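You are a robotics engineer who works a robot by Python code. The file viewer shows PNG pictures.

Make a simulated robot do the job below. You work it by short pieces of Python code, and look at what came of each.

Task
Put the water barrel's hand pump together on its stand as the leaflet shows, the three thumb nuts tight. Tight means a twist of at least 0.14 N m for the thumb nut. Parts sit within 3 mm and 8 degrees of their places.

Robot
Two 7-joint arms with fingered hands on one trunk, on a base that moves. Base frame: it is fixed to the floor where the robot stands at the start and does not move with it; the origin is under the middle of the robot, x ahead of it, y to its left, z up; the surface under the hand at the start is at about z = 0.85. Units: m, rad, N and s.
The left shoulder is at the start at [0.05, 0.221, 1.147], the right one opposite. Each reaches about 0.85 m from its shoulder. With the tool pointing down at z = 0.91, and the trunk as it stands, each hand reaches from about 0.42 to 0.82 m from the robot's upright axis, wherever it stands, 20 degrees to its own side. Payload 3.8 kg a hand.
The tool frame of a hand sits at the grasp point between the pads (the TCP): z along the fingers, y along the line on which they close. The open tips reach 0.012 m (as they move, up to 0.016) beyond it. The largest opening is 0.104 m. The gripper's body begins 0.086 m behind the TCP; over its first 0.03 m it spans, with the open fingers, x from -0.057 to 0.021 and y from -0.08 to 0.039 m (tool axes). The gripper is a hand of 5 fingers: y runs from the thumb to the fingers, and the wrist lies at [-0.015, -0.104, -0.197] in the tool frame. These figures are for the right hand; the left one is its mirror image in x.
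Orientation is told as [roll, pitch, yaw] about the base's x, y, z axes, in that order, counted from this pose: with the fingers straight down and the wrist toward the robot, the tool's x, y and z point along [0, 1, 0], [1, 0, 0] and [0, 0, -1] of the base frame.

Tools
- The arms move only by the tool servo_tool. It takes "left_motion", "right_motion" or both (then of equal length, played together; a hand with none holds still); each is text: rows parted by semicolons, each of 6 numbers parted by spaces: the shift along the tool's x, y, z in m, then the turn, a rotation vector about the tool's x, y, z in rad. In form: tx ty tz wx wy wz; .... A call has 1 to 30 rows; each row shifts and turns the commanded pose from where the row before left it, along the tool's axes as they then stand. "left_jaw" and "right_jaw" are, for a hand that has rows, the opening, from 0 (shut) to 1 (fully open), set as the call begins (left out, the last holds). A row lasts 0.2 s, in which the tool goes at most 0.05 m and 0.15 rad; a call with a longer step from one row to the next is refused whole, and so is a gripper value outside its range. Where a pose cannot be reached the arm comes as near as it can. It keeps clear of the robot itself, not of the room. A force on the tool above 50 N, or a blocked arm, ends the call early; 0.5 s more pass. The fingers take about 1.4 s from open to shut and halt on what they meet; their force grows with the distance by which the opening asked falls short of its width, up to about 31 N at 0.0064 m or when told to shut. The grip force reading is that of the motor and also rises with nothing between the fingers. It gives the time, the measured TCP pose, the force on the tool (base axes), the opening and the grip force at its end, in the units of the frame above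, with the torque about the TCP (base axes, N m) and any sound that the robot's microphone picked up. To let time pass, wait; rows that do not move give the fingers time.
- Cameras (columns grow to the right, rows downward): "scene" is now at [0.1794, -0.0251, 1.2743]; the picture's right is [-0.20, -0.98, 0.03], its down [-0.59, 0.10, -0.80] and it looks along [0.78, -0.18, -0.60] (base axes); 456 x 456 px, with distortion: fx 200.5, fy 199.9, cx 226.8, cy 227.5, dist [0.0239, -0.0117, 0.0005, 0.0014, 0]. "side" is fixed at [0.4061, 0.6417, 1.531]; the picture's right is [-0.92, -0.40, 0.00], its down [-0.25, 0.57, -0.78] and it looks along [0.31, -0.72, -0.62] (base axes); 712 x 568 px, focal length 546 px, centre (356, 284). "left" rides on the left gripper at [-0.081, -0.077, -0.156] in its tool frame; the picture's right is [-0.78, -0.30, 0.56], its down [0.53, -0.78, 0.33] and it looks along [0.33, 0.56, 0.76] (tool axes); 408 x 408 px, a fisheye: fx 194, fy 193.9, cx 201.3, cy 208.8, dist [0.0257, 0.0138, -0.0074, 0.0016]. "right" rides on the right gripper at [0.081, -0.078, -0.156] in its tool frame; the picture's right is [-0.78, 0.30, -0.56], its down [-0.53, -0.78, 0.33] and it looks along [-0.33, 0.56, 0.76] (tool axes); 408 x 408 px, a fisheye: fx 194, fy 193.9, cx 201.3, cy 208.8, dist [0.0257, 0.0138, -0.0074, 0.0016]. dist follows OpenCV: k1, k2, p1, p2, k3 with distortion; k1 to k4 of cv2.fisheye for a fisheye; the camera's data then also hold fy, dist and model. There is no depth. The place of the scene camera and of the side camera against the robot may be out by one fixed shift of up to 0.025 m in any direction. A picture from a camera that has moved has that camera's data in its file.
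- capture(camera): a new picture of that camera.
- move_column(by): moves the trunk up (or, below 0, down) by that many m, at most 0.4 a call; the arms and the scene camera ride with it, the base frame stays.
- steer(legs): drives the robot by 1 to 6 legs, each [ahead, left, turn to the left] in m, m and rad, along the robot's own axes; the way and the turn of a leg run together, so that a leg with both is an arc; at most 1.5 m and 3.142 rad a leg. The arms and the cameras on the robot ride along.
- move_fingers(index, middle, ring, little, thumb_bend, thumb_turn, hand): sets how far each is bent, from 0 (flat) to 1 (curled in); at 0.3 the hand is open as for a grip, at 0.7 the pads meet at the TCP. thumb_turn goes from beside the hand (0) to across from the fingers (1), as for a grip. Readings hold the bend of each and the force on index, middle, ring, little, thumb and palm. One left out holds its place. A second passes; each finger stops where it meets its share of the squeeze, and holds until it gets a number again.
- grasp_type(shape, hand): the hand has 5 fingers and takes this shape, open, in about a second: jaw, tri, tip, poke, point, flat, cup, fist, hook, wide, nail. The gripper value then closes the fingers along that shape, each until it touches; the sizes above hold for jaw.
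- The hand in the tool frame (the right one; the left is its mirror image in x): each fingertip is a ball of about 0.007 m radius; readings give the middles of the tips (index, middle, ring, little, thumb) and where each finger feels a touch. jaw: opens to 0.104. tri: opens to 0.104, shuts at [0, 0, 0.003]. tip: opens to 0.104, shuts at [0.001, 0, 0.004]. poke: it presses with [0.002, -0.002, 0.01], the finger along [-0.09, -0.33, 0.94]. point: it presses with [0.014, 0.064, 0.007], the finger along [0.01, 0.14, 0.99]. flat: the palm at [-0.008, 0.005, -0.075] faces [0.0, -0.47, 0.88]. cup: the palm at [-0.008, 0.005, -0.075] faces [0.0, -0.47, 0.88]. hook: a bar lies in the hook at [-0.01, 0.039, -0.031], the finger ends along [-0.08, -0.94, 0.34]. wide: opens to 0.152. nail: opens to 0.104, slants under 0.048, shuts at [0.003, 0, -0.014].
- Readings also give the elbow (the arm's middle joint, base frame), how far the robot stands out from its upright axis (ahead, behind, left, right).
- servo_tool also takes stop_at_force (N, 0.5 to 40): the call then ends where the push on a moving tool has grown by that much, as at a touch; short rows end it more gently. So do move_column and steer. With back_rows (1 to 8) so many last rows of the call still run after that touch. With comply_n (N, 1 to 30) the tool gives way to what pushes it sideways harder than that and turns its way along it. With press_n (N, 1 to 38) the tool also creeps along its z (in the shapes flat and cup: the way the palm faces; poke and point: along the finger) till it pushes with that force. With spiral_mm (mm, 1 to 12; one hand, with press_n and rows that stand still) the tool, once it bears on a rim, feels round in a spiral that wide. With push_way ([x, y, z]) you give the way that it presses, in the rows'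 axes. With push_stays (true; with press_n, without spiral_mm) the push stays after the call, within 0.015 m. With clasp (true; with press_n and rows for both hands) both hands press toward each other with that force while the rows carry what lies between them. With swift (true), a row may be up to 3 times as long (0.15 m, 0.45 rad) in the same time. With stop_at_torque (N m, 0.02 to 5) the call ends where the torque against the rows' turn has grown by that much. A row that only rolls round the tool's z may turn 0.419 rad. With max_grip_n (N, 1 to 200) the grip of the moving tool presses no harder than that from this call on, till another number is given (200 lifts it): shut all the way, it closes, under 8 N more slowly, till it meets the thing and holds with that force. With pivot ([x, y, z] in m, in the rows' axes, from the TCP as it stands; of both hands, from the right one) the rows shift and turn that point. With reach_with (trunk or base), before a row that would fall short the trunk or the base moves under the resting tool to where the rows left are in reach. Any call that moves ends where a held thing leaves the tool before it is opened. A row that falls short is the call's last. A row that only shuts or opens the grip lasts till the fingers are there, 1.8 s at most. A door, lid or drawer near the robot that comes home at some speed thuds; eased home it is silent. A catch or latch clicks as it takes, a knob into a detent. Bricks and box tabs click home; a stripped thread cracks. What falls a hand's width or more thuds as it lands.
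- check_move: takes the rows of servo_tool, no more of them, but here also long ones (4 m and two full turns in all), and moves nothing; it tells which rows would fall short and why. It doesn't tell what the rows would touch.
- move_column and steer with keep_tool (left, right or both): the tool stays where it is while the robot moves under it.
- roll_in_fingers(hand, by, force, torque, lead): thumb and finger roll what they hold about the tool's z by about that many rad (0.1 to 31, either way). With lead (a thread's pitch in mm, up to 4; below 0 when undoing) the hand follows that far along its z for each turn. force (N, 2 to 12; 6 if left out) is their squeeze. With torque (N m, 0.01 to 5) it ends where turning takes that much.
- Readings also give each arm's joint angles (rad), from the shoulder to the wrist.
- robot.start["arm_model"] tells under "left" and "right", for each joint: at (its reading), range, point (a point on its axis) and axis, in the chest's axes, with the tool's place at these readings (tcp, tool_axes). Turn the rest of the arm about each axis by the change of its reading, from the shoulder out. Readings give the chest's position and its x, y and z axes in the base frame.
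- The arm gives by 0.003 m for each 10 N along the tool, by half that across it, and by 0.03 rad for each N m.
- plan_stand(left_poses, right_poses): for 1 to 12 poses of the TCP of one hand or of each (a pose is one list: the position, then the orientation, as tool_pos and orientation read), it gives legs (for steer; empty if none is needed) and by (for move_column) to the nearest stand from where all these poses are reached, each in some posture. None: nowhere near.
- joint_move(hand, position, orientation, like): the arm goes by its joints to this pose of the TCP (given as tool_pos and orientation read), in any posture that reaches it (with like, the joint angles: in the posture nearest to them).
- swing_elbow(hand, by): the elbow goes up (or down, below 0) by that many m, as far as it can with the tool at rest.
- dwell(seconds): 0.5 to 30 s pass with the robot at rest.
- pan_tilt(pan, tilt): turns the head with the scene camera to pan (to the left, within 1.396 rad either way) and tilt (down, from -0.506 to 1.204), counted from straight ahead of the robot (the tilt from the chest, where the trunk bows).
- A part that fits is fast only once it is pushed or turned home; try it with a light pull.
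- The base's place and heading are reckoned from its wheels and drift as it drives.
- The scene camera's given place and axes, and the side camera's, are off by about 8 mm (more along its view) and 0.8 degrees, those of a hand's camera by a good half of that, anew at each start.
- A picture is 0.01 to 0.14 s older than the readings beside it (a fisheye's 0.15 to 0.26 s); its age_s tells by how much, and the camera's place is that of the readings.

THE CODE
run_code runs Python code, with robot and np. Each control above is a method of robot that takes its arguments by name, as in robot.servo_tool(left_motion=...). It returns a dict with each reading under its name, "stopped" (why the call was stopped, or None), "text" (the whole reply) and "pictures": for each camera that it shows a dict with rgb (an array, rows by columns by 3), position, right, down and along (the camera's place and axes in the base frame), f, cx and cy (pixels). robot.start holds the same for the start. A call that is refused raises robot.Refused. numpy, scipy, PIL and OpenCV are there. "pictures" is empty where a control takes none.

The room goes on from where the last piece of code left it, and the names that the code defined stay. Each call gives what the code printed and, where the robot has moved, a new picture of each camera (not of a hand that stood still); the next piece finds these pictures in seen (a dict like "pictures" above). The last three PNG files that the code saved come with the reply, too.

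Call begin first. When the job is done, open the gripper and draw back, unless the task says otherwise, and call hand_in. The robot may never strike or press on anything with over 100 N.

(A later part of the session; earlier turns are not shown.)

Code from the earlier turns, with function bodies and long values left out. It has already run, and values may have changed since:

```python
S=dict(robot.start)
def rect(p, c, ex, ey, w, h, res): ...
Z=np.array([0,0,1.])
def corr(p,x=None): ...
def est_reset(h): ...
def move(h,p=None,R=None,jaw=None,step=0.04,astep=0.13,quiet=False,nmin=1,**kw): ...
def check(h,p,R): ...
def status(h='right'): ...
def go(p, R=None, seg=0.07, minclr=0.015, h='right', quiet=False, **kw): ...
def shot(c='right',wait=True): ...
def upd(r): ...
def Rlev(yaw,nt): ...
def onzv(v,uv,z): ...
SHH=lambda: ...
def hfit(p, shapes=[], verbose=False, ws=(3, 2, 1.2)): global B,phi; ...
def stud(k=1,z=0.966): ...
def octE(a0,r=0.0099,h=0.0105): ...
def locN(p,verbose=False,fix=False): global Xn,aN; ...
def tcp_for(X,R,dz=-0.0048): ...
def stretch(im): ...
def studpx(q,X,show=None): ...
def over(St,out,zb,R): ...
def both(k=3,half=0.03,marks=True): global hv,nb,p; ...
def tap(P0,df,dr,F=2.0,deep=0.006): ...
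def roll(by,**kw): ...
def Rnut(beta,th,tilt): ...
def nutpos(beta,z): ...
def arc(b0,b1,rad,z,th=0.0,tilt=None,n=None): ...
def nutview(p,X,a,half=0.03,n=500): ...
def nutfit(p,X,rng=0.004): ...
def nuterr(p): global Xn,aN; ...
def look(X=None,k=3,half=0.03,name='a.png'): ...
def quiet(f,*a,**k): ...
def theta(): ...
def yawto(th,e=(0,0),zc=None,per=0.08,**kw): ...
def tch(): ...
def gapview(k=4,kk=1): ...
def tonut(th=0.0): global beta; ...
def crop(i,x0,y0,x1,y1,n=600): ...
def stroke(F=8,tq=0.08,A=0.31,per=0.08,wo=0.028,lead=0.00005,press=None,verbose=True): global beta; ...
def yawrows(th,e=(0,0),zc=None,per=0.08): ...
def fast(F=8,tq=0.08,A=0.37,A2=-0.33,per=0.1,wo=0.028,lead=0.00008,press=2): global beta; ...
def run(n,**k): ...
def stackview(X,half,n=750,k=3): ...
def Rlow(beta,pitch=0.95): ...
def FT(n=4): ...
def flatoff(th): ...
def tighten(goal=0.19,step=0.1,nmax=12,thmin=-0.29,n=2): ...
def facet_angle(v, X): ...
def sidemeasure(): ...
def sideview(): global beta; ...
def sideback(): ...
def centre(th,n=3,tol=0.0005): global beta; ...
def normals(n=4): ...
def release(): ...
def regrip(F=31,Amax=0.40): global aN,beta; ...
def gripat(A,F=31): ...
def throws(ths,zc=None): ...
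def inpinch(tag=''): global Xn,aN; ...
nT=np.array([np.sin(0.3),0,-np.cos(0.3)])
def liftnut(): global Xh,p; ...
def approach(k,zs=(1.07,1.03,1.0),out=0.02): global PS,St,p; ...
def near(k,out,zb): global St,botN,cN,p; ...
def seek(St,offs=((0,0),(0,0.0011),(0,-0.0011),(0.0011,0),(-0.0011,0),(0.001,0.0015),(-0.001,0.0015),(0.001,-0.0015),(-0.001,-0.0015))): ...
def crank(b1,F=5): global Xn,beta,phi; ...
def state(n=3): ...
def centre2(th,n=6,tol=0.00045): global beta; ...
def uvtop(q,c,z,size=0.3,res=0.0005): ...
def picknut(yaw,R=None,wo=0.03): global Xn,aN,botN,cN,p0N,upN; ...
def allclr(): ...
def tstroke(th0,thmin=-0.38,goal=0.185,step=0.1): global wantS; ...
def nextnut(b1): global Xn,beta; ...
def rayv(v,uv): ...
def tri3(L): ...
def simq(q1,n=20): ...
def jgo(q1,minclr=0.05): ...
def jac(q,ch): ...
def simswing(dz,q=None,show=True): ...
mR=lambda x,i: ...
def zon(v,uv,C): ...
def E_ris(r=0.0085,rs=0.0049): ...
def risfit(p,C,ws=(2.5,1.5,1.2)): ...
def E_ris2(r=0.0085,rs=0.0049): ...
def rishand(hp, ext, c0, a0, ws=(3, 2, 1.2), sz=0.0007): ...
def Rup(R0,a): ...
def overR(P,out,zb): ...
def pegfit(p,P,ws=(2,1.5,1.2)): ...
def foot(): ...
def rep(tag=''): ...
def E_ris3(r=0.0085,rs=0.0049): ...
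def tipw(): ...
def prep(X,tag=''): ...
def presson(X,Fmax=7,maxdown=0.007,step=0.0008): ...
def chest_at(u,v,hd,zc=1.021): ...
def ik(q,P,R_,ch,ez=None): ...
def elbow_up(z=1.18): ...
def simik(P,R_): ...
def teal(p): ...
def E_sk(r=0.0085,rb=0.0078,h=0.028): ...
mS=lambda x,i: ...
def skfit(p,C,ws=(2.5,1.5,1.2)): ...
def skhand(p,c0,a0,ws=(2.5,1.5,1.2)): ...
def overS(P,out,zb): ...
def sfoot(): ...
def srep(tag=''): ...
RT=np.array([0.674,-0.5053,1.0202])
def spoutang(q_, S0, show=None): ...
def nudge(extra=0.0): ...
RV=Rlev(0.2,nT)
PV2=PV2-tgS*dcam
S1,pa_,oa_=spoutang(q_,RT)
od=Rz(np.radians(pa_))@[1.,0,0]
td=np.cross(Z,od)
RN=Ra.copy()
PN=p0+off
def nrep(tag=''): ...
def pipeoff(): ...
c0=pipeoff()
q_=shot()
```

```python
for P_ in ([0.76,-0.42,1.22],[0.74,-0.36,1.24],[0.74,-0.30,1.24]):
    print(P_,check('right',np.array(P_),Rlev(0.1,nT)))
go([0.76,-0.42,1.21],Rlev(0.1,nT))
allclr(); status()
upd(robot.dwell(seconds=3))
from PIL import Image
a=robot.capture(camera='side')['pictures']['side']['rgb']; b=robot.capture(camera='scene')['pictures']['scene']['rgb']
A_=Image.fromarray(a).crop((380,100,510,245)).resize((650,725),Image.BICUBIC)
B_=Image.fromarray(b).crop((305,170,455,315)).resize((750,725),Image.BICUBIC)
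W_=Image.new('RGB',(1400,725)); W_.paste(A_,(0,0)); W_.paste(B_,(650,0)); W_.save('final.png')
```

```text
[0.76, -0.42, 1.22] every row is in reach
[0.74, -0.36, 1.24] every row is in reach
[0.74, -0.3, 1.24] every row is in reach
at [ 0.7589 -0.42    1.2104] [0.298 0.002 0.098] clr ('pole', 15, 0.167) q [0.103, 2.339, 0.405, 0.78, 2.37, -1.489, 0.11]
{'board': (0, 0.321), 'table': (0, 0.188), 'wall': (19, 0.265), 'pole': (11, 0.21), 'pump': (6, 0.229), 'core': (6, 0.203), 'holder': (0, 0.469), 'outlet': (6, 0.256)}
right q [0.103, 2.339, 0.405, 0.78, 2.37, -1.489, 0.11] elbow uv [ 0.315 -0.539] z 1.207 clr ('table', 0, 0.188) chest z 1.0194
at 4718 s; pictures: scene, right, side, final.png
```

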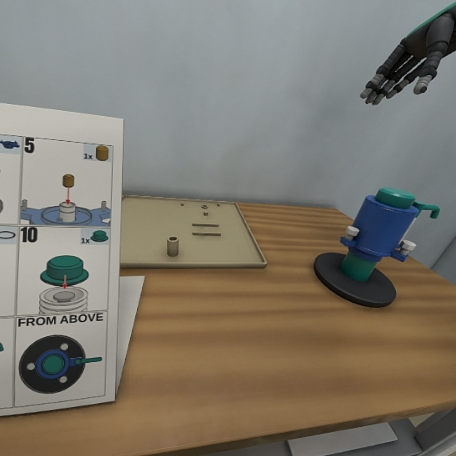

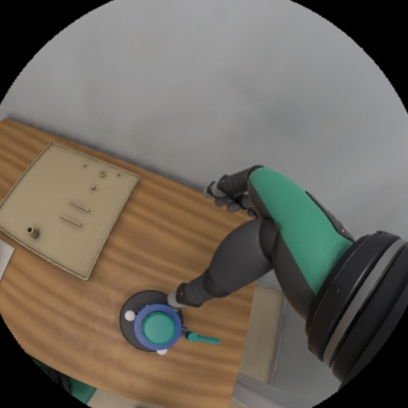

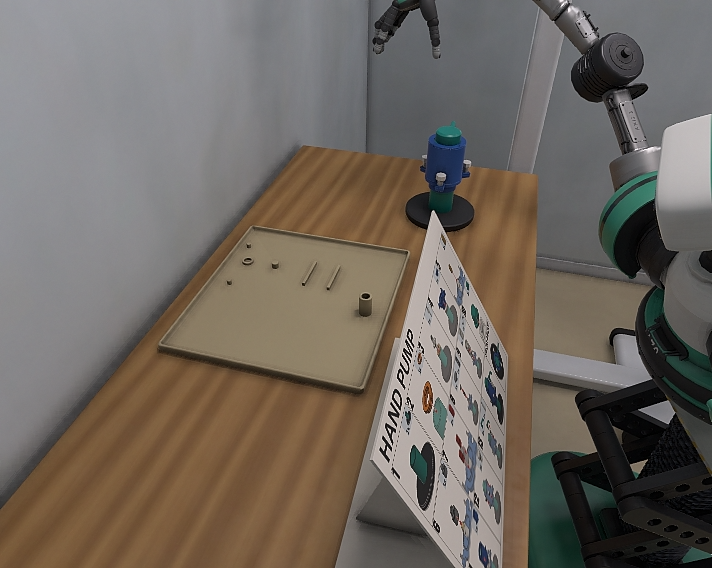

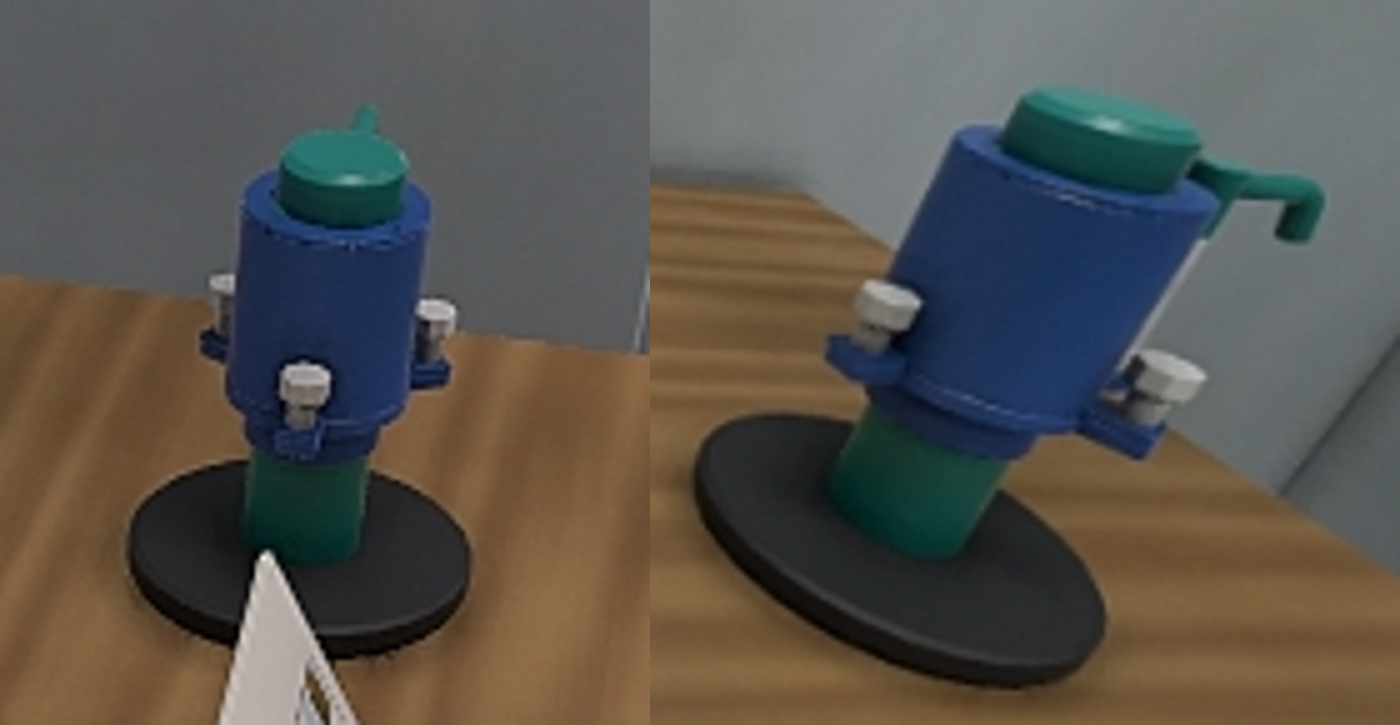

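Request:
hand_in()

```text
Handed in.
```

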